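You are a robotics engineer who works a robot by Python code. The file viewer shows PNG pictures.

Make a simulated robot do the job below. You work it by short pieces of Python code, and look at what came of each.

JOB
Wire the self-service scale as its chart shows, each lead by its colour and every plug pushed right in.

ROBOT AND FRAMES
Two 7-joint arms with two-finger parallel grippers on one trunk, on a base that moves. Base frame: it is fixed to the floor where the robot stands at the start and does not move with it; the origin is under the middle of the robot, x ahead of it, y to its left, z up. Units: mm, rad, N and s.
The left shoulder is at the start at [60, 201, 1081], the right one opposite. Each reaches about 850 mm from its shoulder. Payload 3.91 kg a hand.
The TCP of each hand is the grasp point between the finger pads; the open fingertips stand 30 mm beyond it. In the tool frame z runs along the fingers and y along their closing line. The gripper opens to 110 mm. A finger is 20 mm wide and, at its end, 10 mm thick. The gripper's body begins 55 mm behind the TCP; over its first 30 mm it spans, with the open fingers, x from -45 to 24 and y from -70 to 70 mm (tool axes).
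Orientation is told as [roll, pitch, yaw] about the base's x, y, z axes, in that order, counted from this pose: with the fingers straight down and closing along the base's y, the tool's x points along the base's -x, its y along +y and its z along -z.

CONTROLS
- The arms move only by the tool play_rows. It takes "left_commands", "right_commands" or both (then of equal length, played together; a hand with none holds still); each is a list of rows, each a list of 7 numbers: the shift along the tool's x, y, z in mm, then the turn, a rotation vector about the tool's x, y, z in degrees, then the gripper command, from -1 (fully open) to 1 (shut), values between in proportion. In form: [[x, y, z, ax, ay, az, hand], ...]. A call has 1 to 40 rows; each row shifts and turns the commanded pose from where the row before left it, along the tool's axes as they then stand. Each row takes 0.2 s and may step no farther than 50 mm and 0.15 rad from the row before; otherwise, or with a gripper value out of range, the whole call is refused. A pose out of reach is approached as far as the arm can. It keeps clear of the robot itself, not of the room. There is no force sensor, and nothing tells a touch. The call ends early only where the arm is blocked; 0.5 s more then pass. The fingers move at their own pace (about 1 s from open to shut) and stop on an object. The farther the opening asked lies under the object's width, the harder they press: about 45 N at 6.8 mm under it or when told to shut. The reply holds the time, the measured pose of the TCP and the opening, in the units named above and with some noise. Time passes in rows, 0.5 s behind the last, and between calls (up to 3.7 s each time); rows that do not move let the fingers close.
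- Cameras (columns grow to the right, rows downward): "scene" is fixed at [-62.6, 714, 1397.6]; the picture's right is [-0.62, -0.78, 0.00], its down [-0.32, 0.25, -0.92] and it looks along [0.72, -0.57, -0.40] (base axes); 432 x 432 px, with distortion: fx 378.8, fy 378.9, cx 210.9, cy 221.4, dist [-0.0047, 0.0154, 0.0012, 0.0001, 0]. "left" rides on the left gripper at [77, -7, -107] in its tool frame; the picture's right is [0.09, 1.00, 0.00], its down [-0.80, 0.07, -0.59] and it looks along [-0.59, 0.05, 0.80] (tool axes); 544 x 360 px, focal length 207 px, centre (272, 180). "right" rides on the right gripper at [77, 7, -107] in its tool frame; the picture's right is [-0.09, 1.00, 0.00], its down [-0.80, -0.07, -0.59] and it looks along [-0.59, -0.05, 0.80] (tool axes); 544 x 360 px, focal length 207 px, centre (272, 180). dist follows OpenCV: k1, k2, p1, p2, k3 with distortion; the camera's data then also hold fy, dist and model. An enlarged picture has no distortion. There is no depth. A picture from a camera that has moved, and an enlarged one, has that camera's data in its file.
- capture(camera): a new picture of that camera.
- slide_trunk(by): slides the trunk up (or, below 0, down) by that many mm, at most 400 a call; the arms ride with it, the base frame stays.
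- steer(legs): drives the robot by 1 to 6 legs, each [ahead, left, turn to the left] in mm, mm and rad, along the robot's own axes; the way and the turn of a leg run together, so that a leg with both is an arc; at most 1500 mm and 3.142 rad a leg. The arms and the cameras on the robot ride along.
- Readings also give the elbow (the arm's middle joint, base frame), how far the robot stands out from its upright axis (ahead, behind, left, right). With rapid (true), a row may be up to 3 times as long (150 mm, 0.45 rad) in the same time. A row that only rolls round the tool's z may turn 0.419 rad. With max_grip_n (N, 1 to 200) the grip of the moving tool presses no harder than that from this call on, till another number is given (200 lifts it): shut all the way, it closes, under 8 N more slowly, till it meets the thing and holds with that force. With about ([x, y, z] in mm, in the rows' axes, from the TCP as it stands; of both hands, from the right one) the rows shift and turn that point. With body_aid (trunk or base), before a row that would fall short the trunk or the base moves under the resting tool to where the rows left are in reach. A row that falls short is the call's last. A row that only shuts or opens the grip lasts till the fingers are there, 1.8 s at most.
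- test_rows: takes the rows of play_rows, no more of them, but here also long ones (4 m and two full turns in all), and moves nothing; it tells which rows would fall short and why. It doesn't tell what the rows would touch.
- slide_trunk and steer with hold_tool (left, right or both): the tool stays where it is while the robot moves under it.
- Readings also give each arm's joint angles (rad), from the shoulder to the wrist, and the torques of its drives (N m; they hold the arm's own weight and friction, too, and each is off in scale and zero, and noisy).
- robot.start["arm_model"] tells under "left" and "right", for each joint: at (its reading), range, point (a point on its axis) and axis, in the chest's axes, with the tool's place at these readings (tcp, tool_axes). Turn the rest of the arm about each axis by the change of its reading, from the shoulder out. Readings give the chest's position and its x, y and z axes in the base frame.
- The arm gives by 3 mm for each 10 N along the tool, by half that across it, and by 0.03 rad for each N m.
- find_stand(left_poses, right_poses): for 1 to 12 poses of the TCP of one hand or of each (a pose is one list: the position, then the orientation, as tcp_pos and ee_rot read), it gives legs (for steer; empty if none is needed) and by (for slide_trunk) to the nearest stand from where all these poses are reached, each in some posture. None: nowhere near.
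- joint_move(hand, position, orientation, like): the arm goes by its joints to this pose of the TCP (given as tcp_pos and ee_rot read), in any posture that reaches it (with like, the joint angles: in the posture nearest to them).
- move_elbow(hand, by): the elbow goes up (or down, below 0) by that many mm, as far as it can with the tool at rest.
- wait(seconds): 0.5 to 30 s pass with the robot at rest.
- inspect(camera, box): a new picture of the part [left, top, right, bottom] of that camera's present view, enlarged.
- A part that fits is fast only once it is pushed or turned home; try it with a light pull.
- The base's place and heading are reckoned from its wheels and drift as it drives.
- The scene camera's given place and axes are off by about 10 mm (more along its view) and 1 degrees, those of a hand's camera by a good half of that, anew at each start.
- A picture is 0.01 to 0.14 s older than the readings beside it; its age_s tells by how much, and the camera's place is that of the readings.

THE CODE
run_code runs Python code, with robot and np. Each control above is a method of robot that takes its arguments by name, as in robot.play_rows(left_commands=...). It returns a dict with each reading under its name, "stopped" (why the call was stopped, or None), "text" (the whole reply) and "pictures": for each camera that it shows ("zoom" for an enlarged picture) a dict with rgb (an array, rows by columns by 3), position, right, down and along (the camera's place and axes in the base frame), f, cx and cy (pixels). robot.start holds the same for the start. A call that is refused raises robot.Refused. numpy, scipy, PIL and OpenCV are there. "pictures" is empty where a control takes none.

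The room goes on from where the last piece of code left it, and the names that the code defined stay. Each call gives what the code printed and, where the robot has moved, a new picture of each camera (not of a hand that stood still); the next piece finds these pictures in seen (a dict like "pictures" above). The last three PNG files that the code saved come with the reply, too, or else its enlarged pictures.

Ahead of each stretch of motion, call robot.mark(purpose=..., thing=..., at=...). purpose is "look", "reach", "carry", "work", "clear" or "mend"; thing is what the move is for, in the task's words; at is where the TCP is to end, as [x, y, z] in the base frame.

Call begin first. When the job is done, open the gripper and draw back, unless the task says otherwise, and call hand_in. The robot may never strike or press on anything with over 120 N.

Request:
begin()

```text
The code runs in /workdir/runs/start0.
time_s: 0.0
left_tcp_pos: [330.8, 359.6, 1280.7]
left_ee_rot: [-0.001, 0.001, -0.001]
left_grip_width: 109.8
left_joint angles: [0.159, -0.08, 0.112, 1.33, -0.356, 1.855, -0.154]
left_joint torques: [-2.75, -5.19, 1.17, -6.08, -0.04, 0.0, -0.03]
left_elbow: [31.5, 315.6, 1399.4]
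right_tcp_pos: [309.0, -6.9, 1277.2]
right_ee_rot: [0.0, 0.002, 0.001]
right_grip_width: 110.0
right_joint angles: [-1.044, 0.279, -0.178, 1.34, -0.178, 1.791, 0.85]
right_joint torques: [-2.36, -5.1, 1.24, -6.46, 0.03, -0.06, 0.0]
right_elbow: [106.2, -234.6, 1415.5]
trunk travel left (down, up): [-525.0, 65.0]
robot x, y, heading: [2.6, -0.1, 0.003]
stands out: [375.0, 287.0, 430.0, 313.0]
chest position: [1.4, 0.1, 1080.0]
chest axes: [[1.0, 0.0, -0.001], [0.0, 1.0, -0.0007], [0.001, 0.0007, 1.0]]
at 0 s; pictures: scene, right, left
```

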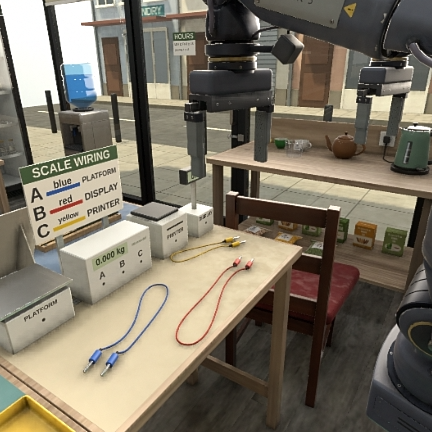

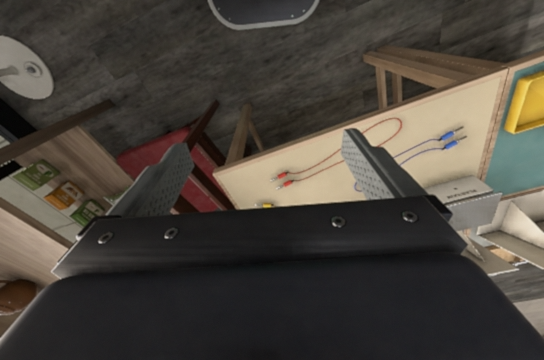

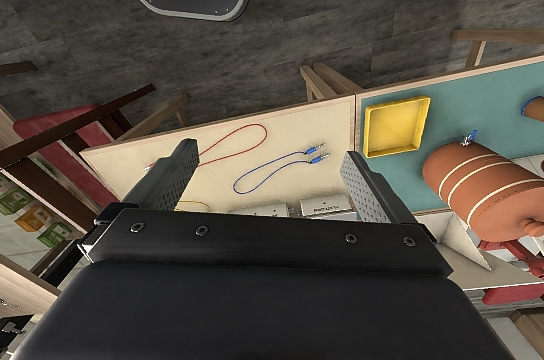

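```python
from PIL import Image
import cv2
print(robot.start.keys())
for k,p in robot.start['pictures'].items():
    print(k,{a:(b if a!='rgb' else b.shape) for a,b in p.items()})
print(robot.start['arm_model'])
r=robot.inspect(camera='scene',box=[0,130,144,274])
z1=r['pictures']['zoom'];print({a:(b if a!='rgb' else b.shape) for a,b in z1.items()})
r=robot.inspect(camera='scene',box=[0,220,144,364]); z2=r['pictures']['zoom']
r=robot.inspect(camera='scene',box=[120,160,264,304]); z3=r['pictures']['zoom']
```

```text
dict_keys(['stopped', 'text', 'time_s', 'left_tcp_pos', 'left_ee_rot', 'left_grip_width', 'left_joint angles', 'left_joint torques', 'left_elbow', 'right_tcp_pos', 'right_ee_rot', 'right_grip_width', 'right_joint angles', 'right_joint torques', 'right_elbow', 'trunk travel left (down, up)', 'robot x, y, heading', 'stands out', 'chest position', 'chest axes', 'pictures', 'arm_model'])
scene {'position': array([ -62.6,  714. , 1397.6]), 'right': array([-0.6235, -0.7818,  0.    ]), 'down': array([-0.3151,  0.2512, -0.9152]), 'along': array([ 0.7155, -0.5706, -0.403 ]), 'f': 378.8, 'cx': 210.9, 'cy': 221.4, 'fy': 378.9, 'dist': array([-0.0047,  0.0154,  0.0012,  0.0001,  0.    ]), 'model': 'radial', 'age_s': 0.117, 'rgb': (432, 432, 3)}
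right {'position': array([ 2.3180e+02, -2.0000e-01,  1.3843e+03]), 'right': array([ 8.750e-02,  9.961e-01, -9.000e-04]), 'down': array([ 0.8018, -0.0699,  0.5935]), 'along': array([ 0.5912, -0.0527, -0.8049]), 'f': 207.2, 'cx': 272.0, 'cy': 180.0, 'age_s': 0.091, 'rgb': (360, 544, 3)}
left {'position': array([ 253.4,  353.5, 1389. ]), 'right': array([-0.0873,  0.9962, -0.0015]), 'down': array([0.8014, 0.0711, 0.5938]), 'along': array([ 0.5917,  0.0507, -0.8046]), 'f': 207.2, 'cx': 272.0, 'cy': 180.0, 'age_s': 0.091, 'rgb': (360, 544, 3)}
{'left': {'at': [0.159, -0.08029, 0.11222, 1.33012, -0.35552, 1.85598, -0.15411], 'range': [[-2.25147, 2.25147], [-1.46608, 2.05949], [-2.56563, 2.56563], [0.03491, 2.6529], [-2.86234, 2.86234], [-2.00713, 2.00713], [-3.00197, 3.00197]], 'point': [[59.1, 145.6, -150.8], [59.0, 200.6, 0.4], [50.8, 234.0, 95.8], [31.9, 311.9, 318.4], [126.6, 326.6, 346.6], [327.7, 357.8, 406.6], [327.7, 357.9, 336.6]], 'axis': [[-0.0009, 0.3422, 0.9396], [-0.158, 0.9278, -0.3381], [0.08, -0.3292, -0.9409], [-0.0468, 0.9416, -0.3335], [-0.9479, -0.1471, -0.2825], [-0.1535, 0.9881, 0.0005], [-0.001, -0.0007, 1.0]], 'slides': [False, False, False, False, False, False, False], 'tcp': [327.9, 358.0, 201.6], 'tool_axes': [[-1.0, 0.0, -0.001], [0.0, 1.0, 0.0007], [0.001, 0.0007, -1.0]]}, 'right': {'at': [-1.04388, 0.27995, -0.17802, 1.34094, -0.17872, 1.79141, 0.85015], 'range': [[-2.25147, 2.25147], [-1.46608, 2.05949], [-2.56563, 2.56563], [0.03491, 2.6529], [-2.86234, 2.86234], [-2.00713, 2.00713], [-3.00197, 3.00197]], 'point': [[59.1, -146.9, -151.0], [59.0, -202.2, 0.1], [73.0, -212.9, 100.0], [105.6, -238.0, 333.0], [169.9, -164.8, 355.0], [306.4, -9.3, 401.6], [306.4, -9.2, 331.6]], 'axis': [[0.0009, 0.3436, -0.9391], [-0.8645, 0.4723, 0.1719], [0.138, -0.106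, 0.9848], [-0.7653, 0.6197, 0.1739], [0.6436, 0.7331, 0.2201], [-0.7516, 0.6597, 0.0005], [0.0004, 0.0012, -1.0]], 'slides': [False, False, False, False, False, False, False], 'tcp': [306.5, -9.0, 196.6], 'tool_axes': [[-1.0, -0.0003, -0.0004], [-0.0003, 1.0, 0.0012], [0.0004, 0.0012, -1.0]]}}
{'position': array([ -62.6,  714. , 1397.6]), 'right': array([-0.6235, -0.7818,  0.    ]), 'down': array([-0.3151,  0.2512, -0.9152]), 'along': array([ 0.7155, -0.5706, -0.403 ]), 'f': 1135.5, 'cx': 632.3, 'cy': 274.5, 'age_s': 0.117, 'rgb': (432, 432, 3)}
at 0 s; pictures: 002_zoom.png, 003_zoom.png, 004_zoom.png
```

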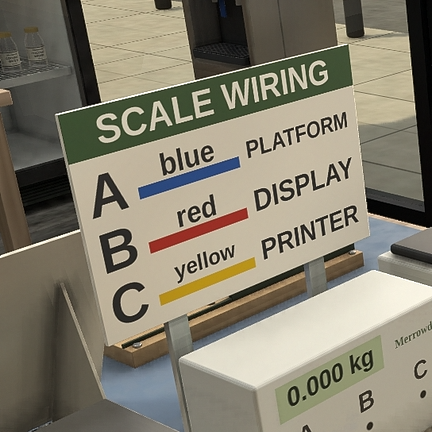

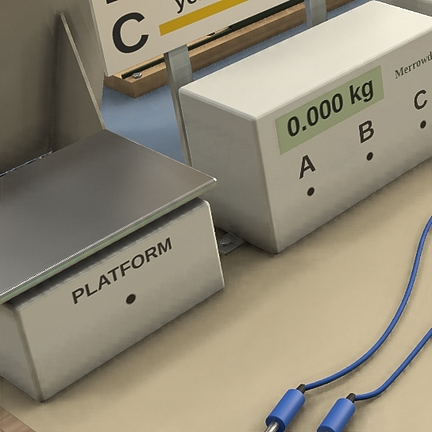

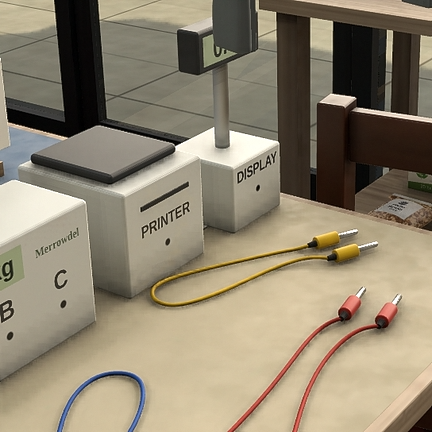

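```python
import pickle
def ray(p,u,v):
    if 'dist' in p and p.get('dist') is not None:
        K=np.array([[p['f'],0,p['cx']],[0,p.get('fy',p['f']),p['cy']],[0,0,1]])
        x,y=cv2.undistortPoints(np.array([[[u,v]]],float),K,np.array(p['dist']))[0,0]
    else:
        x=(u-p['cx'])/p['f'];y=(v-p['cy'])/p['f']
    d=np.array(p['along'])+x*np.array(p['right'])+y*np.array(p['down'])
    return np.array(p['position'],float),d/np.linalg.norm(d)
def tri(rays):
    A=np.zeros((3,3));b=np.zeros(3)
    for o,d in rays:
        M=np.eye(3)-np.outer(d,d);A+=M;b+=M@o
    X=np.linalg.solve(A,b)
    return X,[float(np.linalg.norm(np.cross(X-o,d))) for o,d in rays]
def atz(p,u,v,z):
    o,d=ray(p,u,v);return o+d*(z-o[2])/d[2]
def proj(p,X):
    v=np.array(X,float)-p['position']
    z=v@p['along'];return np.array([p['cx']+p['f']*(v@p['right'])/z,p['cy']+p['f']*(v@p['down'])/z])
def zoom(cam,box):
    return robot.inspect(camera=cam,box=[int(b) for b in box])['pictures']['zoom']
def save(p,name,s=1):
    im=Image.fromarray(p['rgb'] if isinstance(p,dict) else p)
    if s!=1: im=im.resize((int(im.width*s),int(im.height*s)),Image.LANCZOS)
    im.save(name)
np.set_printoptions(precision=2,suppress=True,linewidth=150)
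zl1=zoom('left',[222,130,372,230]); zl2=zoom('left',[120,110,270,220]); zr1=zoom('right',[240,110,390,220]); 
for z in (zl1,zl2,zr1): print(z['rgb'].shape,z['f'],z['cx'],z['cy'])
```

```text
(360, 544, 3) 745.8 182.0 180.0
(360, 544, 3) 678.0 524.0 229.1
(360, 544, 3) 678.0 131.3 229.1
at 0 s; pictures: 005_zoom.png, 006_zoom.png, 007_zoom.png
```

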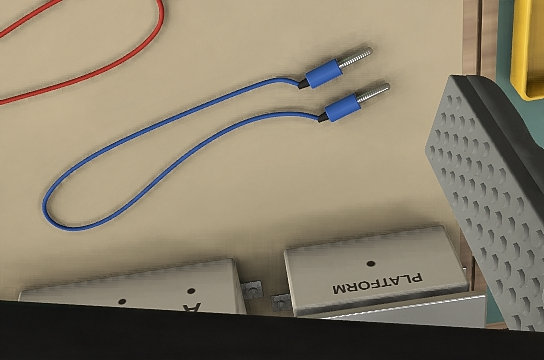

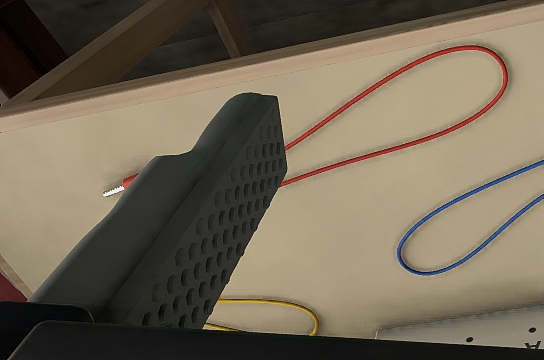

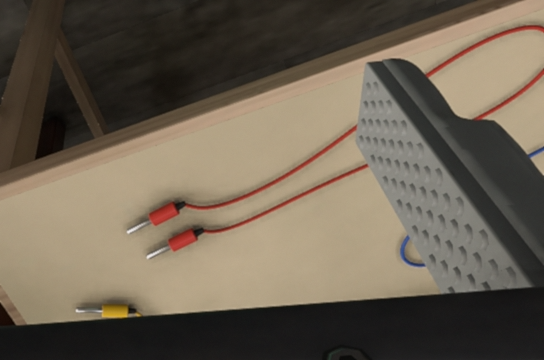

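```python
zs_blue=zoom('scene',[60,322,132,394]); zs_red=zoom('scene',[200,222,272,294]); zr2=zoom('right',[385,95,495,168])
```

```text
at 0 s; pictures: 008_zoom.png, 009_zoom.png, 010_zoom.png
```

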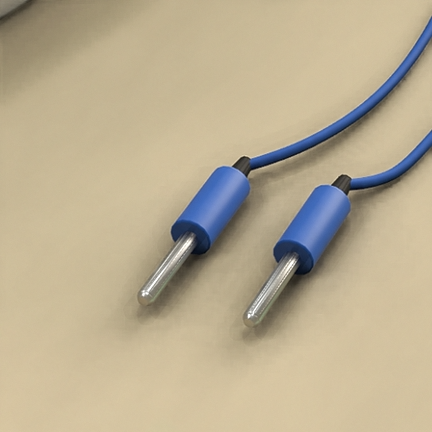

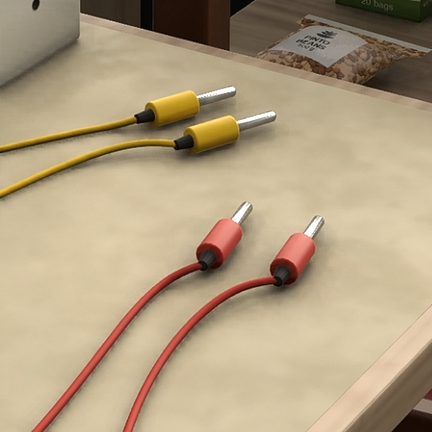

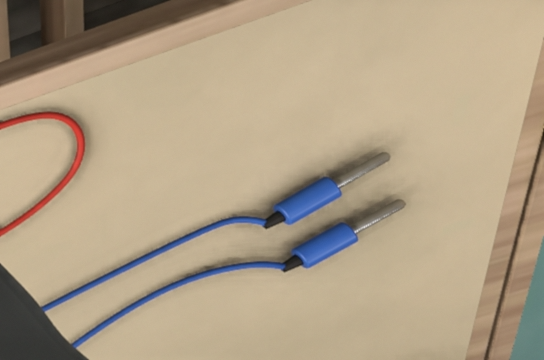

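```python
obs={
'b1tip':[(zs_blue,246,323),(zl1,372,49),(zr2,389,156)],
'b1tail':[(zs_blue,345,179),(zl1,299,85),(zr2,265,224)],
'b2tip':[(zs_blue,141,301),(zl1,389,85),(zr2,405,203)],
'b2tail':[(zs_blue,245,161),(zl1,318,119),(zr2,283,267)],
'PLAT':[(z2,130,299),(zl1,371,264)],
'A':[(z2,311,191),(zl1,191,291)],
'B':[(z2,370,156),(zl1,122,301)],
'C':[(z2,423,124),(zl2,469,340)],
'r1tip':[(zs_red,320,217),(zr1,127,233)],
'r1tail':[(zs_red,278,281),(zr1,185,204)],
'r2tip':[(zs_red,249,204),(zr1,147,257)],
'r2tail':[(zs_red,203,265),(zr1,203,231)],
'y1tip':[(zs_red,276,115),(zr1,76,310)],
'y1tail':[(zs_red,175,144),(zr1,136,312)],
}
P0={}
for k,o in obs.items():
    X,e=tri([ray(*a) for a in o]);P0[k]=X;print(k,X,np.round(e,1))
    if len(o)==3: print('   hands',tri([ray(*a) for a in o[1:]]))
```

```text
b1tip [516.9 533.8 812.9] [2.1 8.1 7.1]
   hands (array([522.34, 541.17, 802.13]), [7.005407413418536, 7.0054074134185855])
b1tail [556.26 478.56 813.32] [1.9 8.1 7.8]
   hands (array([562.02, 484.69, 802.54]), [7.370829013232873, 7.370829013232919])
b2tip [549.01 557.09 812.59] [2.2 8.6 7.1]
   hands (array([554.39, 563.89, 803.58]), [7.406370733671407, 7.406370733671514])
b2tail [588.86 502.2  812.3 ] [1.8 8.6 8.1]
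   hands (array([594.73, 508.19, 802.67]), [7.90916739187079, 7.909167391870909])
PLAT [731.66 577.91 845.61] [6.3 6.3]
A [786.59 406.28 844.27] [5.5 5.5]
B [809.58 337.33 842.6 ] [4.9 4.9]
C [713.28 335.31 926.13] [13.9 13.9]
r1tip [664.5  -41.27 810.11] [5.3 5.3]
r1tail [631.15  21.31 810.96] [4.5 4.5]
r2tip [699.39 -22.7  809.19] [5.1 5.1]
r2tail [667.91  38.78 809.72] [4.2 4.2]
y1tip [ 773.46 -111.67  805.31] [4.2 4.2]
y1tail [782.46 -42.16 805.42] [4.1 4.1]
at 0 s; pictures: none, as the robot has not moved
```

```python
S0=robot.start['pictures']
def topdown(p,z,x0,x1,y0,y1,s=1.0):
    xs=np.arange(x1,x0,-1/s);ys=np.arange(y1,y0,-1/s)
    X,Y=np.meshgrid(xs,ys,indexing='ij')
    V=np.stack([X,Y,np.full_like(X,z)],-1)-p['position']
    zz=V@p['along'];u=p['cx']+p['f']*(V@p['right'])/zz;v=p['cy']+p['f']*(V@p['down'])/zz
    u[zz<=0]=-1
    im=cv2.remap(p['rgb'],u.astype('f4'),v.astype('f4'),cv2.INTER_CUBIC)
    im=np.ascontiguousarray(im)
    for x in range(int(np.ceil(x0/100))*100,int(x1)+1,100):
        r=int((x1-x)*s);cv2.line(im,(0,r),(im.shape[1],r),(0,255,255),1);cv2.putText(im,str(x),(2,r-2),0,0.4,(255,255,0),1)
    for y in range(int(np.ceil(y0/100))*100,int(y1)+1,100):
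        c=int((y1-y)*s);cv2.line(im,(c,0),(c,im.shape[0]),(0,255,255),1);cv2.putText(im,str(y),(c+2,12),0,0.4,(255,255,0),1)
    return im
save(topdown(S0['scene'],800,200,1100,-400,900,0.7),'td_scene.png')
save(topdown(S0['left'],800,200,1100,-400,900,0.7),'td_left.png')
save(S0['scene'],'scene_big.png',2.2)
```

```text
at 0 s; pictures: td_scene.png, td_left.png, scene_big.png
```

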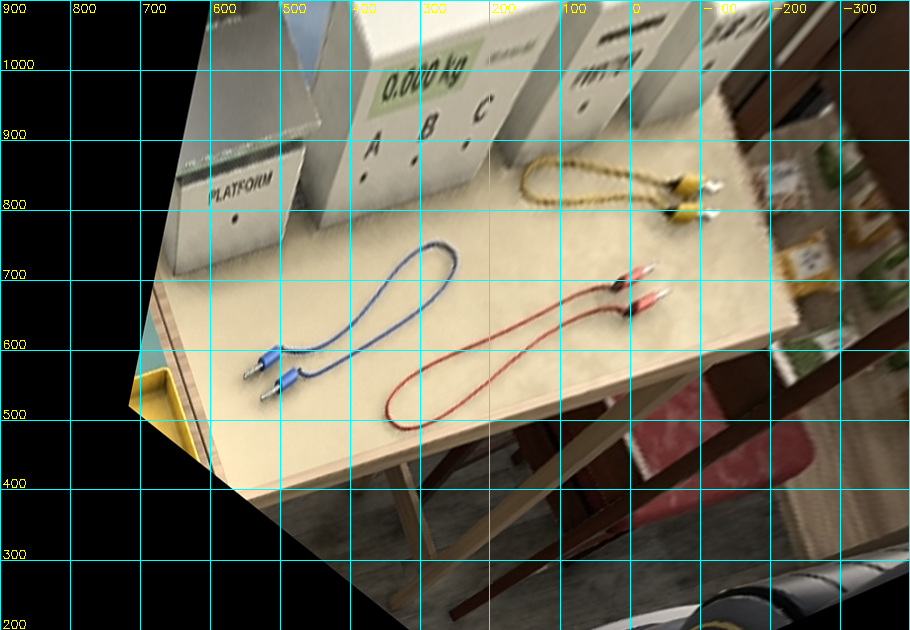

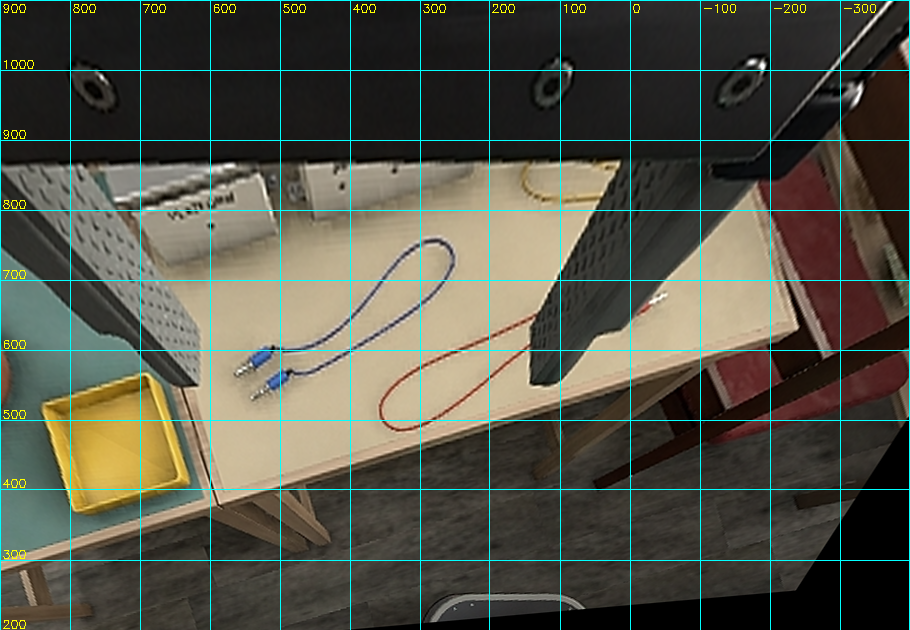

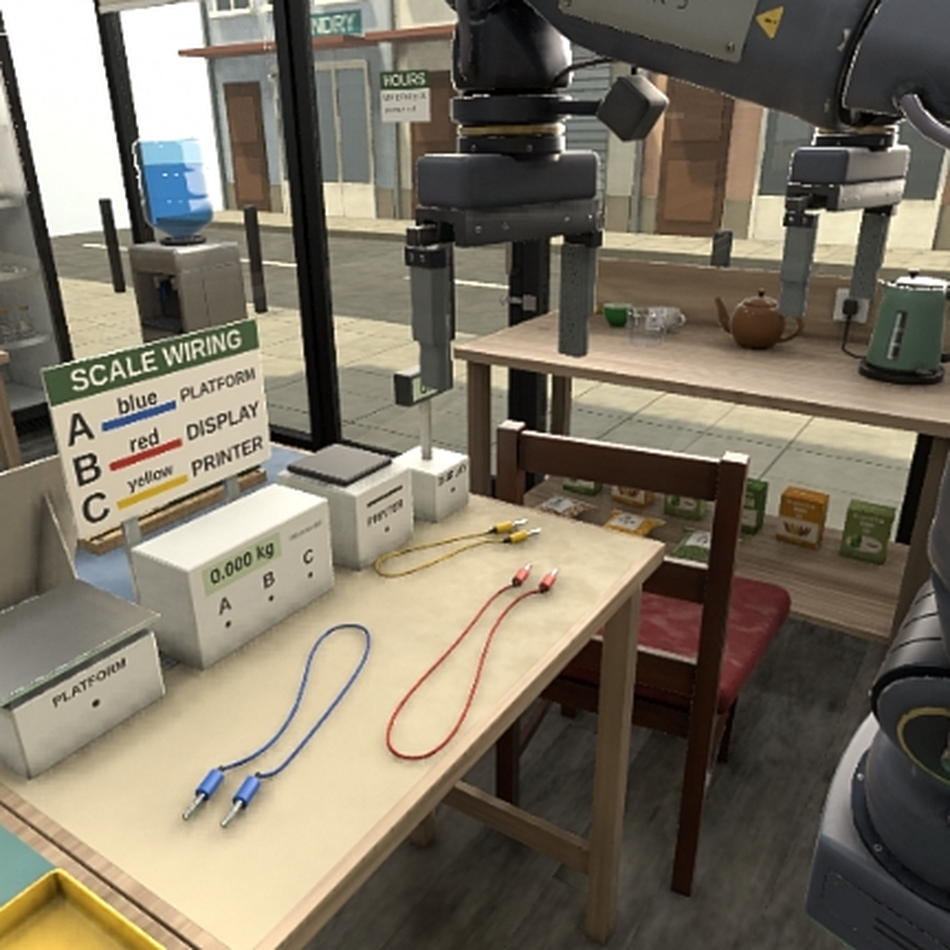

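```python
h=np.radians(17.0);U=np.array([np.cos(h),np.sin(h),0]);V=np.array([-np.sin(h),np.cos(h),0])
def uv(X): return np.array([X@U,X@V,X[2]])
def atu(p,a,b,u0):
    o,d=ray(p,a,b);return o+d*(u0-o@U)/(d@U)
for n,(p,a,b) in dict(mainBL=(z2,277,253),platBL=(z2,42,402),platBR=(z2,225,288),mainBR=(z3,95,322),prBL=(z3,131,298),prBR=(z3,204,254),dBL=(z3,234,233),dBR=(z3,280,206)).items():
    print(n,uv(atz(p,a,b,800)))
for n,(p,a,b) in dict(mainTL=(z2,258,117),platTR=(z2,208,202),pan=(z2,215,181),PLAT=(z2,130,299),A=(z2,311,191),B=(z2,370,156),C=(z2,423,124),PR=(z3,167,242),DI=(z3,258,188),prTL=(z3,127,195),dTL=(z3,233,166),head=(z3,203,74),headT=(z3,202,36)).items():
    print(n,uv(atu(p,a,b,872)))
for k in P0: print(k,uv(P0[k]))
zs_d=zoom('scene',[165,160,237,232]);zs_m=zoom('scene',[84,240,156,312]);zs_p=zoom('scene',[5,280,77,352])
```

```text
mainBL [868.   200.28 800.  ]
platBL [864.93 416.09 800.  ]
platBR [864.97 256.84 800.  ]
mainBR [868.44 -26.99 800.  ]
prBL [870.8  -85.58 800.  ]
prBR [ 869.04 -210.34  800.  ]
dBL [ 872.85 -273.68  800.  ]
dBR [ 870.53 -367.87  800.  ]
mainTL [872.   195.86 932.19]
platTR [872.   254.01 880.59]
pan [872.   244.65 895.6 ]
PLAT [872.   333.23 835.3 ]
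A [872.   153.31 836.98]
B [872.    82.09 837.44]
C [872.    11.32 838.49]
PR [ 872.   -149.61  839.69]
DI [ 872.   -322.48  840.9 ]
prTL [872.   -89.75 918.33]
dTL [ 872.   -272.58  887.05]
head [ 872.   -220.88 1012.67]
headT [ 872.   -220.85 1055.02]
b1tip [650.38 359.35 812.9 ]
b1tail [671.87 295.01 813.32]
b2tip [687.89 372.23 812.59]
b2tail [709.96 308.09 812.3 ]
PLAT [868.65 338.74 845.61]
A [871.   158.55 844.27]
B [872.83  85.89 842.6 ]
C [780.15 112.12 926.13]
r1tip [ 623.4  -233.75  810.11]
r1tail [ 609.8  -164.15  810.96]
r2tip [ 662.19 -226.19  809.19]
r2tail [ 650.06 -158.19  809.72]
y1tip [ 707.02 -332.93  805.31]
y1tail [ 735.94 -269.09  805.42]
at 0 s; pictures: 011_zoom.png, 012_zoom.png, 013_zoom.png
```

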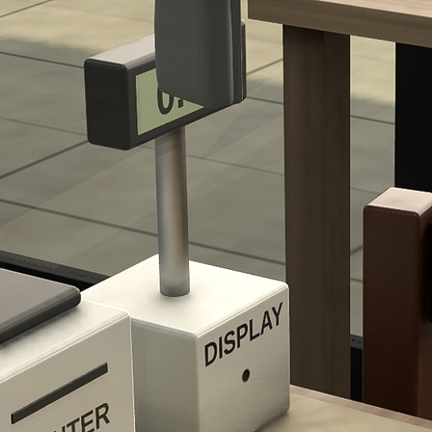

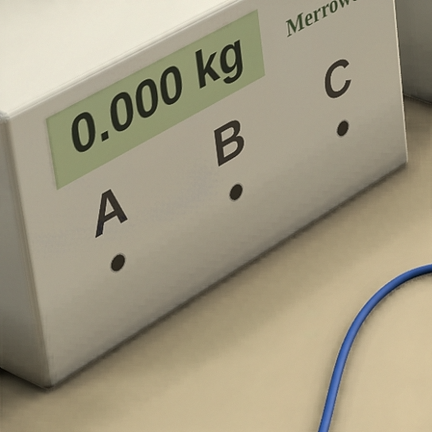

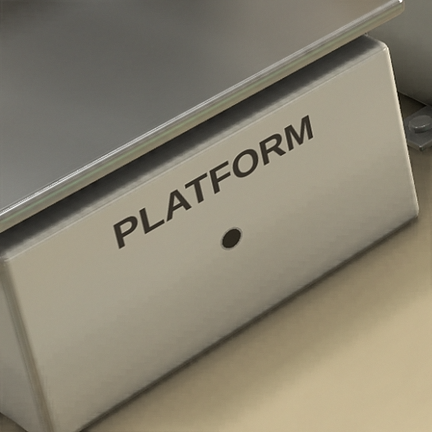

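```python
from scipy.spatial.transform import Rotation as Rot, Slerp
from scipy.optimize import least_squares
R0=np.diag([-1.,1,-1])
def Rof(e): return Rot.from_euler('xyz',e).as_matrix()@R0
def eof(R): return Rot.from_matrix(R@R0).as_euler('xyz')
AM=robot.start['arm_model']
def fk(hand,q):
    m=AM[hand];R=np.eye(3);t=np.zeros(3);pts=[]
    for i in range(7):
        a=np.array(m['axis'][i]);a=a/np.linalg.norm(a);p=np.array(m['point'][i])
        pts.append(R@p+t)
        Ri=Rot.from_rotvec(a*(q[i]-m['at'][i])).as_matrix()
        t=R@(p-Ri@p)+t;R=R@Ri
    return R@np.array(m['tcp'])+t,R@np.array(m['tool_axes']).T,pts
def ik(hand,P,R,q0,w=3.0):
    rg=np.array(AM[hand]['range'])
    def f(q):
        p,r,_=fk(hand,q)
        return np.r_[p-P,200*Rot.from_matrix(r@R.T).as_rotvec(),w*(q-q0)]
    s=least_squares(f,np.clip(q0,rg[:,0]+.02,rg[:,1]-.02),bounds=(rg[:,0]+.01,rg[:,1]-.01))
    return s.x,np.linalg.norm(s.fun[:6])
TH=np.radians(25)
def W(u,v,z): return u*U+v*V+np.array([0,0,z])
tasks={'left':[('b2',700,335,835,109),('A',845,158,865,0),('b1',662,322,835,108),('PLAT',845,338,865,0)],
'right':[('y2',760,-305,835,-114),('C',845,12,865,0),('y1',725,-292,835,-114),('PR',845,-148,865,0),('r2',655,-185,835,-80),('B',845,85,865,0),('r1',615,-190,835,-79),('DI',845,-320,865,0)]}
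for (ur,vr,zc) in [(200,30,1080),(230,30,1080),(230,30,1145)]:
    print(ur,vr,zc)
    for hand in tasks:
        q=np.array(AM[hand]['at'])
        for n,u,v,z,a in tasks[hand]:
            P=np.array([u-ur,v-vr,z-zc]);R=Rof([0,-TH,np.radians(a)])
            q,e=ik(hand,P,R,q,1.0)
            print('  ',n,q,round(e,1),'elbow',fk(hand,q)[2][3])
L=[list(W(u,v,z))+[0,-TH,h+np.radians(a)] for n,u,v,z,a in tasks['left']]
Rr=[list(W(u,v,z))+[0,-TH,h+np.radians(a)] for n,u,v,z,a in tasks['right']]
print(robot.find_stand(left_poses=L,right_poses=Rr)['text'])
```

```text
200 30 1080
   b2 [-0.39  1.13 -0.77  1.51 -0.12  0.78  1.97] 0.0 elbow [341.17 141.63 176.84]
   A [-0.21  1.03 -0.15  1.36 -0.64  0.43  0.62] 0.0 elbow [343.   203.57 183.61]
   b1 [-0.48  1.1  -0.81  1.68 -0.1   0.68  1.97] 0.0 elbow [326.01 122.64 192.37]
   PLAT [ 0.23  0.92  0.02  1.33 -0.55  0.44  0.15] 0.0 elbow [320.81 327.86 172.19]
   y2 [-0.24  1.22 -0.76  1.17 -0.07  0.99  1.95] 0.0 elbow [ 367.02 -170.58  135.68]
   C [-0.43  1.17 -0.2   1.22 -0.58  0.52  0.77] 0.0 elbow [ 342.29 -126.24  168.14]
   y1 [-0.3   1.15 -0.74  1.36 -0.12  0.9   2.  ] 0.0 elbow [ 353.87 -162.21  160.44]
   PR [-0.08  0.99 -0.09  1.38 -0.69  0.42  0.55] 0.0 elbow [ 339.87 -244.73  183.29]
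   r2 [-0.72  1.13 -0.8   1.85 -0.16  0.47  1.78] 0.0 elbow [288.84 -63.63 205.62]
   B [-0.58  1.3  -0.31  1.05 -0.37  0.61  0.74] 0.0 elbow [330.69 -65.04 147.18]
   r1 [-0.84  1.17 -0.91  2.    0.14  0.36  1.52] 0.0 elbow [266.91 -29.88 203.44]
   DI [ 0.21  0.92 -0.13  1.28 -0.2   0.43 -0.18] 0.0 elbow [ 321.82 -326.07  172.83]
230 30 1080
   b2 [-0.47  1.13 -0.86  1.64 -0.01  0.7   1.89] 0.0 elbow [331.41 120.04 183.5 ]
   A [-0.28  0.99 -0.24  1.5  -0.61  0.34  0.66] 0.0 elbow [329.48 191.09 202.84]
   b1 [-0.54  1.1  -0.87  1.8  -0.03  0.61  1.92] 0.0 elbow [316.2  107.   198.67]
   PLAT [ 0.22  0.85 -0.03  1.47 -0.57  0.36  0.18] 0.0 elbow [307.75 327.86 190.61]
   y2 [-0.3   1.18 -0.81  1.33 -0.03  0.9   1.93] 0.0 elbow [ 357.64 -158.11  152.18]
   C [-0.49  1.12 -0.25  1.36 -0.59  0.45  0.84] 0.0 elbow [ 327.56 -118.36  187.47]
   y1 [-0.36  1.12 -0.79  1.5  -0.09  0.81  1.99] 0.0 elbow [ 344.32 -151.83  174.21]
   PR [-0.13  0.93 -0.15  1.52 -0.73  0.34  0.63] 0.0 elbow [ 327.75 -239.57  201.67]
   r2 [-0.77  1.12 -0.82  1.96 -0.14  0.4   1.79] 0.0 elbow [276.46 -54.38 212.53]
   B [-0.64  1.24 -0.32  1.2  -0.41  0.54  0.82] 0.0 elbow [316.17 -60.96 167.97]
   r1 [-0.88  1.15 -0.9   2.11  0.12  0.29  1.56] 0.0 elbow [256.46 -26.94 211.2 ]
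   DI [ 0.25  0.85 -0.1   1.42 -0.3   0.36 -0.12] 0.0 elbow [ 305.22 -336.92  188.46]
230 30 1145
   b2 [-0.42  1.31 -0.87  1.58  0.14  0.61  1.83] 0.0 elbow [357.04 104.45 127.49]
   A [-0.28  1.14 -0.31  1.46 -0.61  0.21  0.7 ] 0.0 elbow [354.46 169.55 161.55]
   b1 [-0.47  1.27 -0.82  1.74  0.06  0.5   1.91] 0.0 elbow [346.88  98.45 145.02]
   PLAT [-0.34  1.38 -1.15  1.43 -1.53 -0.69  1.88] 0.0 elbow [371.93 117.87  97.64]
   y2 [-0.24  1.33 -0.79  1.27  0.02  0.82  1.94] 0.0 elbow [ 377.33 -155.88  103.9 ]
   C [-0.47  1.27 -0.29  1.32 -0.62  0.34  0.91] 0.0 elbow [346.29 -99.56 145.66]
   y1 [-0.29  1.27 -0.75  1.44 -0.06  0.72  2.02] 0.0 elbow [ 368.41 -151.11  126.25]
   PR [-0.11  1.08 -0.2   1.48 -0.84  0.22  0.77] 0.0 elbow [ 355.34 -225.55  161.02]
   r2 [-0.68  1.29 -0.75  1.9  -0.14  0.28  1.86] 0.0 elbow [310.81 -41.27 158.08]
   B [-0.59  1.38 -0.32  1.16 -0.48  0.45  0.9 ] 0.0 elbow [333.75 -50.5  125.66]
   r1 [-0.76  1.32 -0.8   2.04  0.14  0.16  1.63] 0.0 elbow [296.24 -18.87 156.22]
   DI [ 0.33  0.99 -0.03  1.38 -0.49  0.27  0.02] 0.0 elbow [ 326.15 -351.71  143.38]
legs: [[225.0, 150.0, 0.0], [0.0, 0.0, 0.262]]
by: 0.0
at 0 s; pictures: scene
```

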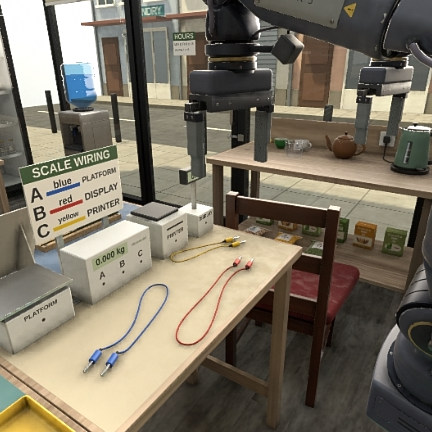

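```python
print('chair leg',uv(atz(S0['scene'],309,405,0)),'table leg',uv(atz(S0['scene'],273,427,0)))
robot.mark(purpose='reach',thing='blue lead',at=[float(x) for x in W(536,395,1280)])
r=robot.steer(legs=[[196,66,0.294]])
print(r['text']); S1=r
```

```text
chair leg [ 469.3  -522.52    0.  ] table leg [ 551.74 -337.      0.  ]
time_s: 2.0
left_tcp_pos: [399.0, 537.9, 1280.9]
left_ee_rot: [-0.003, 0.002, 0.301]
left_grip_width: 109.8
left_joint angles: [0.159, -0.08, 0.112, 1.328, -0.354, 1.857, -0.154]
left_joint torques: [-2.81, -5.1, 1.14, -6.32, -0.04, 0.04, -0.03]
left_elbow: [127.1, 406.0, 1401.5]
right_tcp_pos: [486.1, 180.8, 1276.9]
right_ee_rot: [-0.003, 0.004, 0.301]
right_grip_width: 110.0
right_joint angles: [-1.044, 0.281, -0.178, 1.34, -0.178, 1.792, 0.85]
right_joint torques: [-2.27, -5.18, 1.3, -6.7, 0.05, 0.02, 0.01]
right_elbow: [361.7, -99.2, 1417.0]
trunk travel left (down, up): [-525.0, 65.0]
robot x, y, heading: [187.5, 98.0, 0.304]
stands out: [376.0, 287.0, 430.0, 313.0]
chest position: [190.5, 97.4, 1080.9]
chest axes: [[0.955, 0.2966, -0.0013], [-0.2966, 0.955, -0.0009], [0.0009, 0.0012, 1.0]]
at 2 s; pictures: scene, right, left
```

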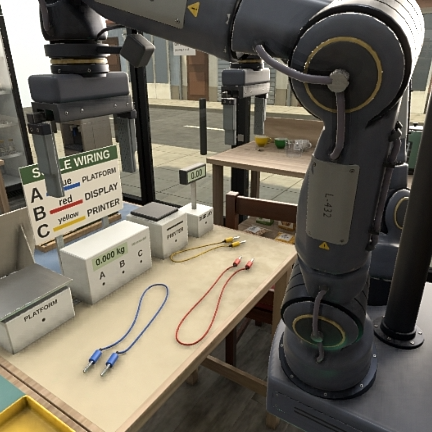

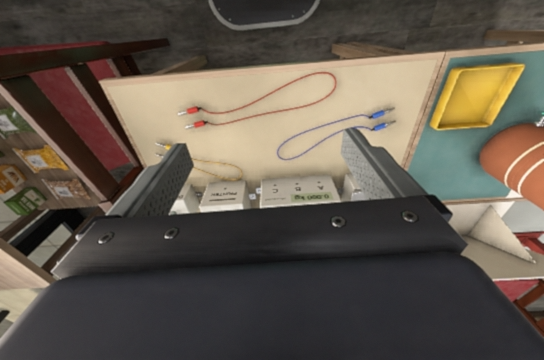

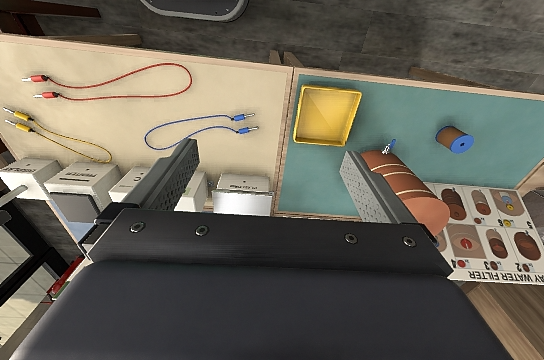

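```python
r=robot.inspect(camera='left',box=[200,100,290,160]);print(r.keys());print(r['text']);a1=r['pictures']['zoom']
for i in range(4):
    r=robot.capture(camera='left');print(r.get('left_tcp_pos'),r.get('left_ee_rot'),r['pictures']['left']['position'],np.round(r['pictures']['left']['along'],4).tolist())
a2=zoom('left',[200,150,290,210]);a3=zoom('left',[0,60,120,140])
```

```text
dict_keys(['stopped', 'text', '6.00 times; it has an f, cx and cy of its own', 'pictures'])
6.00 times; it has an f, cx and cy of its own
None None [ 326.3  508.4 1389.1] [0.5484, 0.2246, -0.8055]
None None [ 326.3  508.4 1389.1] [0.5484, 0.2246, -0.8055]
None None [ 326.3  508.4 1389.1] [0.5484, 0.2246, -0.8055]
None None [ 326.3  508.4 1389.1] [0.5484, 0.2246, -0.8055]
at 2 s; pictures: 018_zoom.png, 023_zoom.png, 024_zoom.png
```

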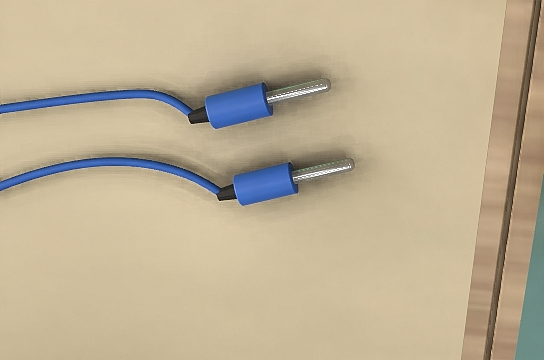

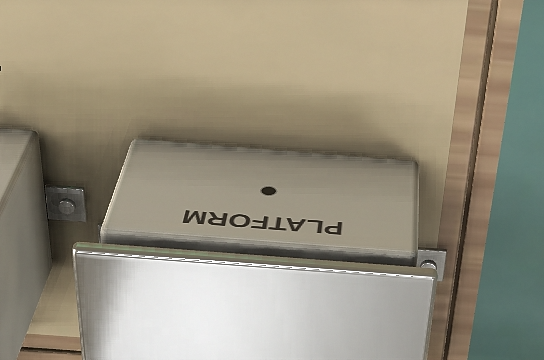

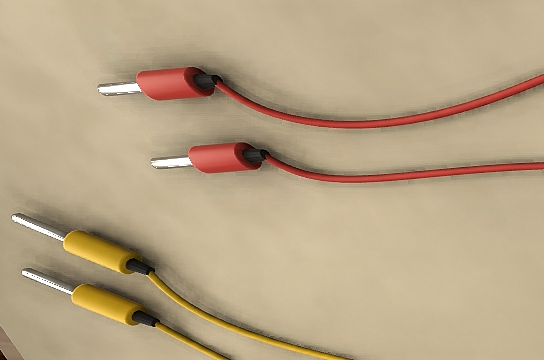

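```python
a4=zoom('left',[0,130,150,230]);b1=zoom('right',[335,90,425,150]);b2=zoom('right',[140,95,245,165])
```

```text
at 2 s; pictures: 025_zoom.png, 026_zoom.png, 027_zoom.png
```

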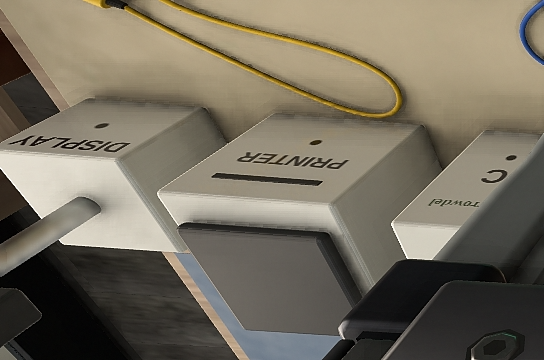

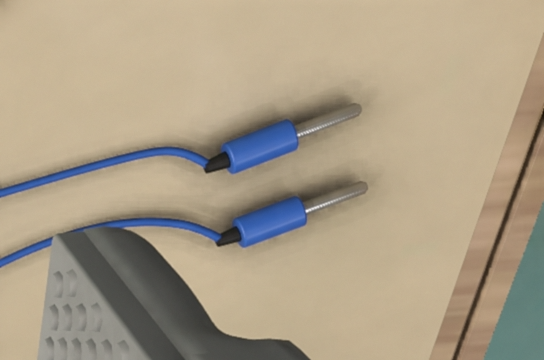

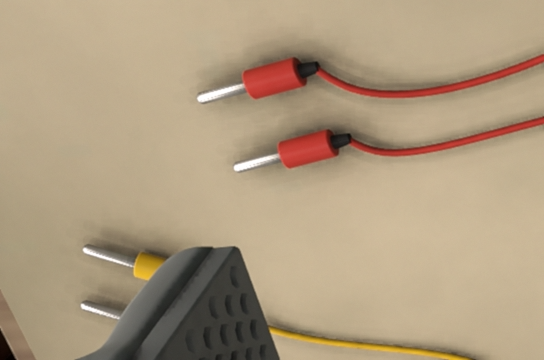

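```python
b3=zoom('right',[255,155,345,215]);b4=zoom('right',[170,155,260,215])
```

```text
at 2 s; pictures: 028_zoom.png, 029_zoom.png
```

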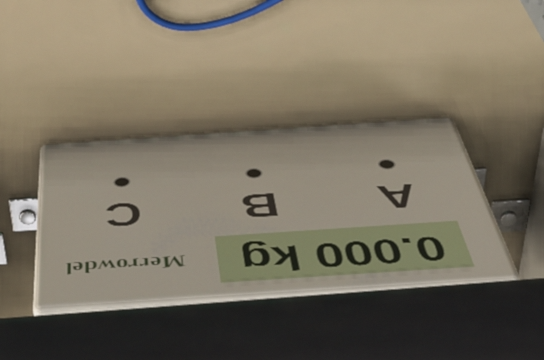

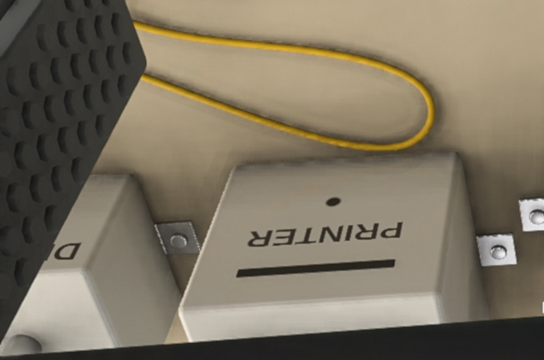

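```python
for S in (robot.start,S1):
    for hd in ('left','right'):
        p=S['pictures'][hd];R=Rof(S[hd+'_ee_rot'])
        print(hd,R.T@(p['position']-np.array(S[hd+'_tcp_pos'])),np.round(R.T@p['along'],4).tolist(),np.round(R.T@p['right'],4).tolist())
def blob(p,u,v,r=12):
    g=p['rgb'].astype(float).mean(2)
    u0,v0=int(round(u)),int(round(v))
    sub=g[v0-r:v0+r+1,u0-r:u0+r+1]
    bg=np.median(np.r_[sub[0],sub[-1],sub[:,0],sub[:,-1]]);dk=np.percentile(sub[r-2:r+3,r-2:r+3],30)
    w=np.clip((bg-sub)/(bg-dk),0,1);m=(w>0.5).astype('u1')
    n,lab=cv2.connectedComponents(m);m=cv2.dilate((lab==lab[r,r]).astype('u1'),np.ones((3,3),'u1'))
    w=np.clip((w-0.2)/0.6,0,1)*m;yy,xx=np.mgrid[-r:r+1,-r:r+1]
    return (u0+(w*xx).sum()/w.sum(),v0+(w*yy).sum()/w.sum())
OBS=[] # (point, cam, viewid, pic, u, v, sigma_px)
def add(pt,cam,vid,p,u,v,s=1.0,b=0):
    if b: 
        u2,v2=blob(p,u,v,b)
        if np.hypot(u2-u,v2-v)>3: print('blob moved',pt,u,v,u2,v2)
        u,v=u2,v2
    OBS.append((pt,cam,vid,p,u,v,s))
for k,o in obs.items():
    for (p,a,b) in o:
        if k in('PLAT','A','B','C'): continue
        cam='scene' if (p is zs_blue or p is zs_red) else ('left' if p is zl1 else 'right')
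        add(k,cam,'S' if cam=='scene' else cam+'0',p,a,b,2.0)
add('PLAT','scene','S',zs_p,231,238,0.7,16);add('A','scene','S',zs_m,118,262,.7,13);add('B','scene','S',zs_m,236,192,.7,13);add('C','scene','S',zs_m,343,128,.7,13)
add('DI','scene','S',zs_d,246,376,.7,11);add('PR','scene','S',z3,167,242,.5,7)
add('PLAT','left','left0',zl1,371,264,.6,8);add('A','left','left0',zl1,191,291,.6,7);add('B','left','left0',zl1,122,301,.6,7);add('B','left','left0',zl2,469,340,.6,7)
add('y2tip','scene','S',zs_red,235,90,2);add('y2tail','scene','S',zs_red,136,118,2)
for k,(a,b) in dict(b1tip=(330,84),b1tail=(190,118),b2tip=(354,163),b2tail=(219,194)).items(): add(k,'left','left1',a1,a,b,2)
add('PLAT','left','left1',a2,268,191,.7,12)
for k,(a,b) in dict(r1tip=(98,90),r1tail=(217,80),r2tip=(151,163),r2tail=(265,154),y1tip=(12,216),y1tail=(152,270),y2tip=(22,271),y2tail=(156,322)).items(): add(k,'left','left1',a3,a,b,2)
add('DI','left','left1',a4,101,126,.6,10);add('PR','left','left1',a4,315,143,.6,10);add('C','left','left1',a4,511,157,.6,9)
for k,(a,b) in dict(b1tip=(361,108),b1tail=(206,167),b2tip=(367,187),b2tail=(218,241)).items(): add(k,'right','right1',b1,a,b,2)
for k,(a,b) in dict(r1tip=(197,99),r1tail=(317,67),r2tip=(234,168),r2tail=(350,139),y1tip=(82,249),y2tip=(80,305)).items(): add(k,'right','right1',b2,a,b,2)
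add('A','right','right1',b3,387,164,.7,12);add('B','right','right1',b3,253,173,.7,12);add('C','right','right1',b3,122,182,.7,12);add('PR','right','right1',b4,333,202,.7,12)
def camC(p): return np.stack([p['right'],p['down'],p['along']],1)
def orth(C):
    u,s,vt=np.linalg.svd(C);return u@vt
def corrected(p,cam,vid=None,cal=None):
    cal=cal or CAL
    C=orth(camC(p));o=np.array(p['position'],float)
    c=cal[cam];o=o+C@c[:3];C=C@Rot.from_rotvec(c[3:]).as_matrix()
    if vid in cal:
        c=cal[vid];o=o+C@c[:3];C=C@Rot.from_rotvec(c[3:]).as_matrix()
    if vid in('left0','right0'):
        c=cal['odo'];Rz=Rot.from_rotvec([0,0,c[2]]).as_matrix();o=Rz@o+[c[0],c[1],0];C=Rz@C
    q=dict(p);q.update(position=o,right=C[:,0],down=C[:,1],along=C[:,2]);return q
EXTRA=[]
PTS={}
def BA(verbose=True):
    global CAL,PTS
    vids=sorted({o[2] for o in OBS if o[1]!='scene'});pts=sorted({o[0] for o in OBS})
    blocks=[('left',[4]*3+[.007]*3),('right',[4]*3+[.007]*3),('scene',[10]*3+[.015]*3),('odo',[3,3,.005])]+[(v,[.3]*3+[.0012]*3) for v in vids]
    sig=np.concatenate([b[1] for b in blocks]);n=len(sig)
    def unpack(x):
        cal={};i=0
        for k,s in blocks: cal[k]=x[i:i+len(s)]*np.array(s);i+=len(s)
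        return cal,{k:x[n+3*j:n+3*j+3] for j,k in enumerate(pts)}
    x0=np.zeros(n+3*len(pts))
    for j,k in enumerate(pts):
        rs=[ray(o[3],o[4],o[5]) for o in OBS if o[0]==k]
        x0[n+3*j:n+3*j+3]=PTS[k] if k in PTS else (tri(rs)[0] if len({o[2] for o in OBS if o[0]==k})>1 else rs[0][0]+rs[0][1]*(808-rs[0][0][2])/rs[0][1][2])
    def f(x):
        cal,P=unpack(x);res=[x[:n]];cache={}
        for (k,cam,vid,p,u,v,s) in OBS:
            if id(p) not in cache: cache[id(p)]=corrected(p,cam,vid,cal)
            res.append((proj(cache[id(p)],P[k])-[u,v])/s)
        for e in EXTRA: res.append(np.atleast_1d(e(cal,P)))
        return np.concatenate(res)
    s=least_squares(f,x0,loss='soft_l1',f_scale=2.0,x_scale='jac')
    CAL,PTS=unpack(s.x)
    cov=np.linalg.pinv(s.jac.T@s.jac);sd=np.sqrt(np.diag(cov))
    if verbose:
        print('cost',round(s.cost,1),'nobs',len(OBS))
        for i,k in enumerate(('left','right','scene')): print(k,CAL[k][:3],np.degrees(CAL[k][3:]),'sd',(sd[6*i:6*i+6]*sig[6*i:6*i+6])[:3],np.degrees((sd[6*i:6*i+6]*sig[6*i:6*i+6])[3:]))
        print('odo',CAL['odo'])
        for j,k in enumerate(pts): print(k,uv(PTS[k]),'sd',sd[n+3*j:n+3*j+3])
        r=s.fun[n:n+2*len(OBS)].reshape(-1,2)
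        print('large',[(o[0],o[2],np.round(e,1).tolist()) for o,e in zip(OBS,r) if np.abs(e).max()>2.5])
    return s
s=BA()
```

```text
left [  77.5    -6.29 -108.22] [-0.5925, 0.0521, 0.804] [0.0883, 0.9961, 0.0006]
right [  77.41    6.78 -106.95] [-0.5928, -0.0533, 0.8037] [-0.0885, 0.996, 0.0007]
Traceback (most recent call last):
  File "code12", line 4, in <module>
    p=S['pictures'][hd];R=Rof(S[hd+'_ee_rot'])
      ~~~~~~~~~~~~~^^^^
KeyError: 'left'
at 2 s; pictures: none, as the robot has not moved
```

```python
for hd,p in (('left',a1),('right',b1)):
    R=Rof(S1[hd+'_ee_rot'])
    print(hd,R.T@(p['position']-np.array(S1[hd+'_tcp_pos'])),np.round(R.T@p['along'],4).tolist(),np.round(R.T@p['right'],4).tolist())
def blob(p,u,v,r=12):
    g=p['rgb'].astype(float).mean(2)
    u0,v0=int(round(u)),int(round(v))
    sub=g[v0-r:v0+r+1,u0-r:u0+r+1]
    bg=np.median(np.r_[sub[0],sub[-1],sub[:,0],sub[:,-1]]);dk=np.percentile(sub[r-2:r+3,r-2:r+3],30)
    w=np.clip((bg-sub)/(bg-dk),0,1);m=(w>0.5).astype('u1')
    n,lab=cv2.connectedComponents(m);m=cv2.dilate((lab==lab[r,r]).astype('u1'),np.ones((3,3),'u1'))
    w=np.clip((w-0.2)/0.6,0,1)*m;yy,xx=np.mgrid[-r:r+1,-r:r+1]
    return (u0+(w*xx).sum()/w.sum(),v0+(w*yy).sum()/w.sum())
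OBS=[] # (point, cam, viewid, pic, u, v, sigma_px)
def add(pt,cam,vid,p,u,v,s=1.0,b=0):
    if b: 
        u2,v2=blob(p,u,v,b)
        if np.hypot(u2-u,v2-v)>3: print('blob moved',pt,u,v,u2,v2)
        u,v=u2,v2
    OBS.append((pt,cam,vid,p,u,v,s))
for k,o in obs.items():
    for (p,a,b) in o:
        if k in('PLAT','A','B','C'): continue
        cam='scene' if (p is zs_blue or p is zs_red) else ('left' if p is zl1 else 'right')
        add(k,cam,'S' if cam=='scene' else cam+'0',p,a,b,2.0)
add('PLAT','scene','S',zs_p,231,238,0.7,16);add('A','scene','S',zs_m,118,262,.7,13);add('B','scene','S',zs_m,236,192,.7,13);add('C','scene','S',zs_m,343,128,.7,13)
add('DI','scene','S',zs_d,246,376,.7,11);add('PR','scene','S',z3,167,242,.5,7)
add('PLAT','left','left0',zl1,371,264,.6,8);add('A','left','left0',zl1,191,291,.6,7);add('B','left','left0',zl1,122,301,.6,7);add('B','left','left0',zl2,469,340,.6,7)
add('y2tip','scene','S',zs_red,235,90,2);add('y2tail','scene','S',zs_red,136,118,2)
for k,(a,b) in dict(b1tip=(330,84),b1tail=(190,118),b2tip=(354,163),b2tail=(219,194)).items(): add(k,'left','left1',a1,a,b,2)
add('PLAT','left','left1',a2,268,191,.7,12)
for k,(a,b) in dict(r1tip=(98,90),r1tail=(217,80),r2tip=(151,163),r2tail=(265,154),y1tip=(12,216),y1tail=(152,270),y2tip=(22,271),y2tail=(156,322)).items(): add(k,'left','left1',a3,a,b,2)
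add('DI','left','left1',a4,101,126,.6,10);add('PR','left','left1',a4,315,143,.6,10);add('C','left','left1',a4,511,157,.6,9)
for k,(a,b) in dict(b1tip=(361,108),b1tail=(206,167),b2tip=(367,187),b2tail=(218,241)).items(): add(k,'right','right1',b1,a,b,2)
for k,(a,b) in dict(r1tip=(197,99),r1tail=(317,67),r2tip=(234,168),r2tail=(350,139),y1tip=(82,249),y2tip=(80,305)).items(): add(k,'right','right1',b2,a,b,2)
add('A','right','right1',b3,387,164,.7,12);add('B','right','right1',b3,253,173,.7,12);add('C','right','right1',b3,122,182,.7,12);add('PR','right','right1',b4,333,202,.7,12)
def camC(p): return np.stack([p['right'],p['down'],p['along']],1)
def orth(C):
    u,s,vt=np.linalg.svd(C);return u@vt
def corrected(p,cam,vid=None,cal=None):
    cal=cal or CAL
    C=orth(camC(p));o=np.array(p['position'],float)
    c=cal[cam];o=o+C@c[:3];C=C@Rot.from_rotvec(c[3:]).as_matrix()
    if vid in cal:
        c=cal[vid];o=o+C@c[:3];C=C@Rot.from_rotvec(c[3:]).as_matrix()
    if vid in('left0','right0'):
        c=cal['odo'];Rz=Rot.from_rotvec([0,0,c[2]]).as_matrix();o=Rz@o+[c[0],c[1],0];C=Rz@C
    q=dict(p);q.update(position=o,right=C[:,0],down=C[:,1],along=C[:,2]);return q
EXTRA=[]
PTS={}
def BA(verbose=True):
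    global CAL,PTS
    vids=sorted({o[2] for o in OBS if o[1]!='scene'});pts=sorted({o[0] for o in OBS})
    blocks=[('left',[4]*3+[.007]*3),('right',[4]*3+[.007]*3),('scene',[10]*3+[.015]*3),('odo',[3,3,.005])]+[(v,[.3]*3+[.0012]*3) for v in vids]
    sig=np.concatenate([b[1] for b in blocks]);n=len(sig)
    def unpack(x):
        cal={};i=0
        for k,s in blocks: cal[k]=x[i:i+len(s)]*np.array(s);i+=len(s)
        return cal,{k:x[n+3*j:n+3*j+3] for j,k in enumerate(pts)}
    x0=np.zeros(n+3*len(pts))
    for j,k in enumerate(pts):
        rs=[ray(o[3],o[4],o[5]) for o in OBS if o[0]==k]
        x0[n+3*j:n+3*j+3]=PTS[k] if k in PTS else (tri(rs)[0] if len({o[2] for o in OBS if o[0]==k})>1 else rs[0][0]+rs[0][1]*(808-rs[0][0][2])/rs[0][1][2])
    def f(x):
        cal,P=unpack(x);res=[x[:n]];cache={}
        for (k,cam,vid,p,u,v,s) in OBS:
            if id(p) not in cache: cache[id(p)]=corrected(p,cam,vid,cal)
            res.append((proj(cache[id(p)],P[k])-[u,v])/s)
        for e in EXTRA: res.append(np.atleast_1d(e(cal,P)))
        return np.concatenate(res)
    s=least_squares(f,x0,loss='soft_l1',f_scale=2.0,x_scale='jac')
    CAL,PTS=unpack(s.x)
    cov=np.linalg.pinv(s.jac.T@s.jac);sd=np.sqrt(np.diag(cov))
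    if verbose:
        print('cost',round(s.cost,1),'nobs',len(OBS))
        for i,k in enumerate(('left','right','scene')): print(k,CAL[k][:3],np.degrees(CAL[k][3:]),'sd',(sd[6*i:6*i+6]*sig[6*i:6*i+6])[:3],np.degrees((sd[6*i:6*i+6]*sig[6*i:6*i+6])[3:]))
        print('odo',CAL['odo'])
        for j,k in enumerate(pts): print(k,uv(PTS[k]),'sd',sd[n+3*j:n+3*j+3])
        r=s.fun[n:n+2*len(OBS)].reshape(-1,2)
        print('large',[(o[0],o[2],np.round(e,1).tolist()) for o,e in zip(OBS,r) if np.abs(e).max()>2.5])
    return s
s=BA()
```

```text
left [  78.39   -6.94 -108.02] [-0.5919, 0.0543, 0.8042] [0.0897, 0.996, -0.0012]
right [  77.88    6.87 -106.21] [-0.5937, -0.05, 0.8031] [-0.0869, 0.9962, -0.0022]
cost 9.1 nobs 66
left [-0.52 -2.71 -3.27] [ 0.45 -0.12  0.03] sd [3.04 3.4  3.1 ] [0.29 0.25 0.25]
right [0.46 2.62 2.79] [-0.18  0.62  0.25] sd [3.64 3.49 3.19] [0.3  0.27 0.24]
scene [-2.46  4.32 -5.53] [0.56 0.58 0.95] sd [4.54 5.24 5.68] [0.3  0.29 0.31]
odo [ 0.54  0.99 -0.  ]
A [853.67 160.64 858.71] sd [6.62 3.93 6.65]
B [853.35  90.24 858.95] sd [6.82 4.04 6.66]
C [852.96  19.77 859.19] sd [7.03 4.29 6.68]
DI [ 851.16 -312.09  860.34] sd [8.89 7.05 7.53]
PLAT [854.78 336.45 858.04] sd [6.32 4.22 6.78]
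PR [ 852.35 -141.44  859.56] sd [7.7  5.23 6.92]
b1tail [667.59 293.98 824.53] sd [4.97 3.61 6.92]
b1tip [646.43 358.23 823.72] sd [4.76 3.72 7.  ]
b2tail [704.62 306.89 824.29] sd [5.23 3.73 6.97]
b2tip [683.36 370.89 823.89] sd [5.   3.86 7.04]
r1tail [ 603.23 -157.82  824.77] sd [5.75 5.45 7.11]
r1tip [ 614.15 -224.37  826.58] sd [6.13 6.05 7.27]
r2tail [ 641.9  -151.01  825.13] sd [6.02 5.37 7.12]
r2tip [ 652.42 -217.53  826.4 ] sd [6.41 5.96 7.28]
y1tail [ 720.71 -255.9   825.75] sd [7.37 6.38 7.49]
y1tip [ 692.86 -320.05  825.17] sd [7.33 7.03 7.67]
y2tail [ 755.02 -270.45  827.18] sd [8.76 7.72 8.37]
y2tip [ 728.61 -337.    824.68] sd [7.89 7.41 7.93]
large []
at 2 s; pictures: none, as the robot has not moved
```

```python
fl1=zoom('left',[120,130,240,210]);fl2=zoom('left',[310,140,430,220]);fr1=zoom('right',[110,135,230,215]);fr2=zoom('right',[305,120,440,210])
save(np.vstack([np.hstack([fl1['rgb'],fl2['rgb']]),np.hstack([fr1['rgb'],fr2['rgb']])]),'f.png',1.5)
```

```text
at 2 s; pictures: f.png
```

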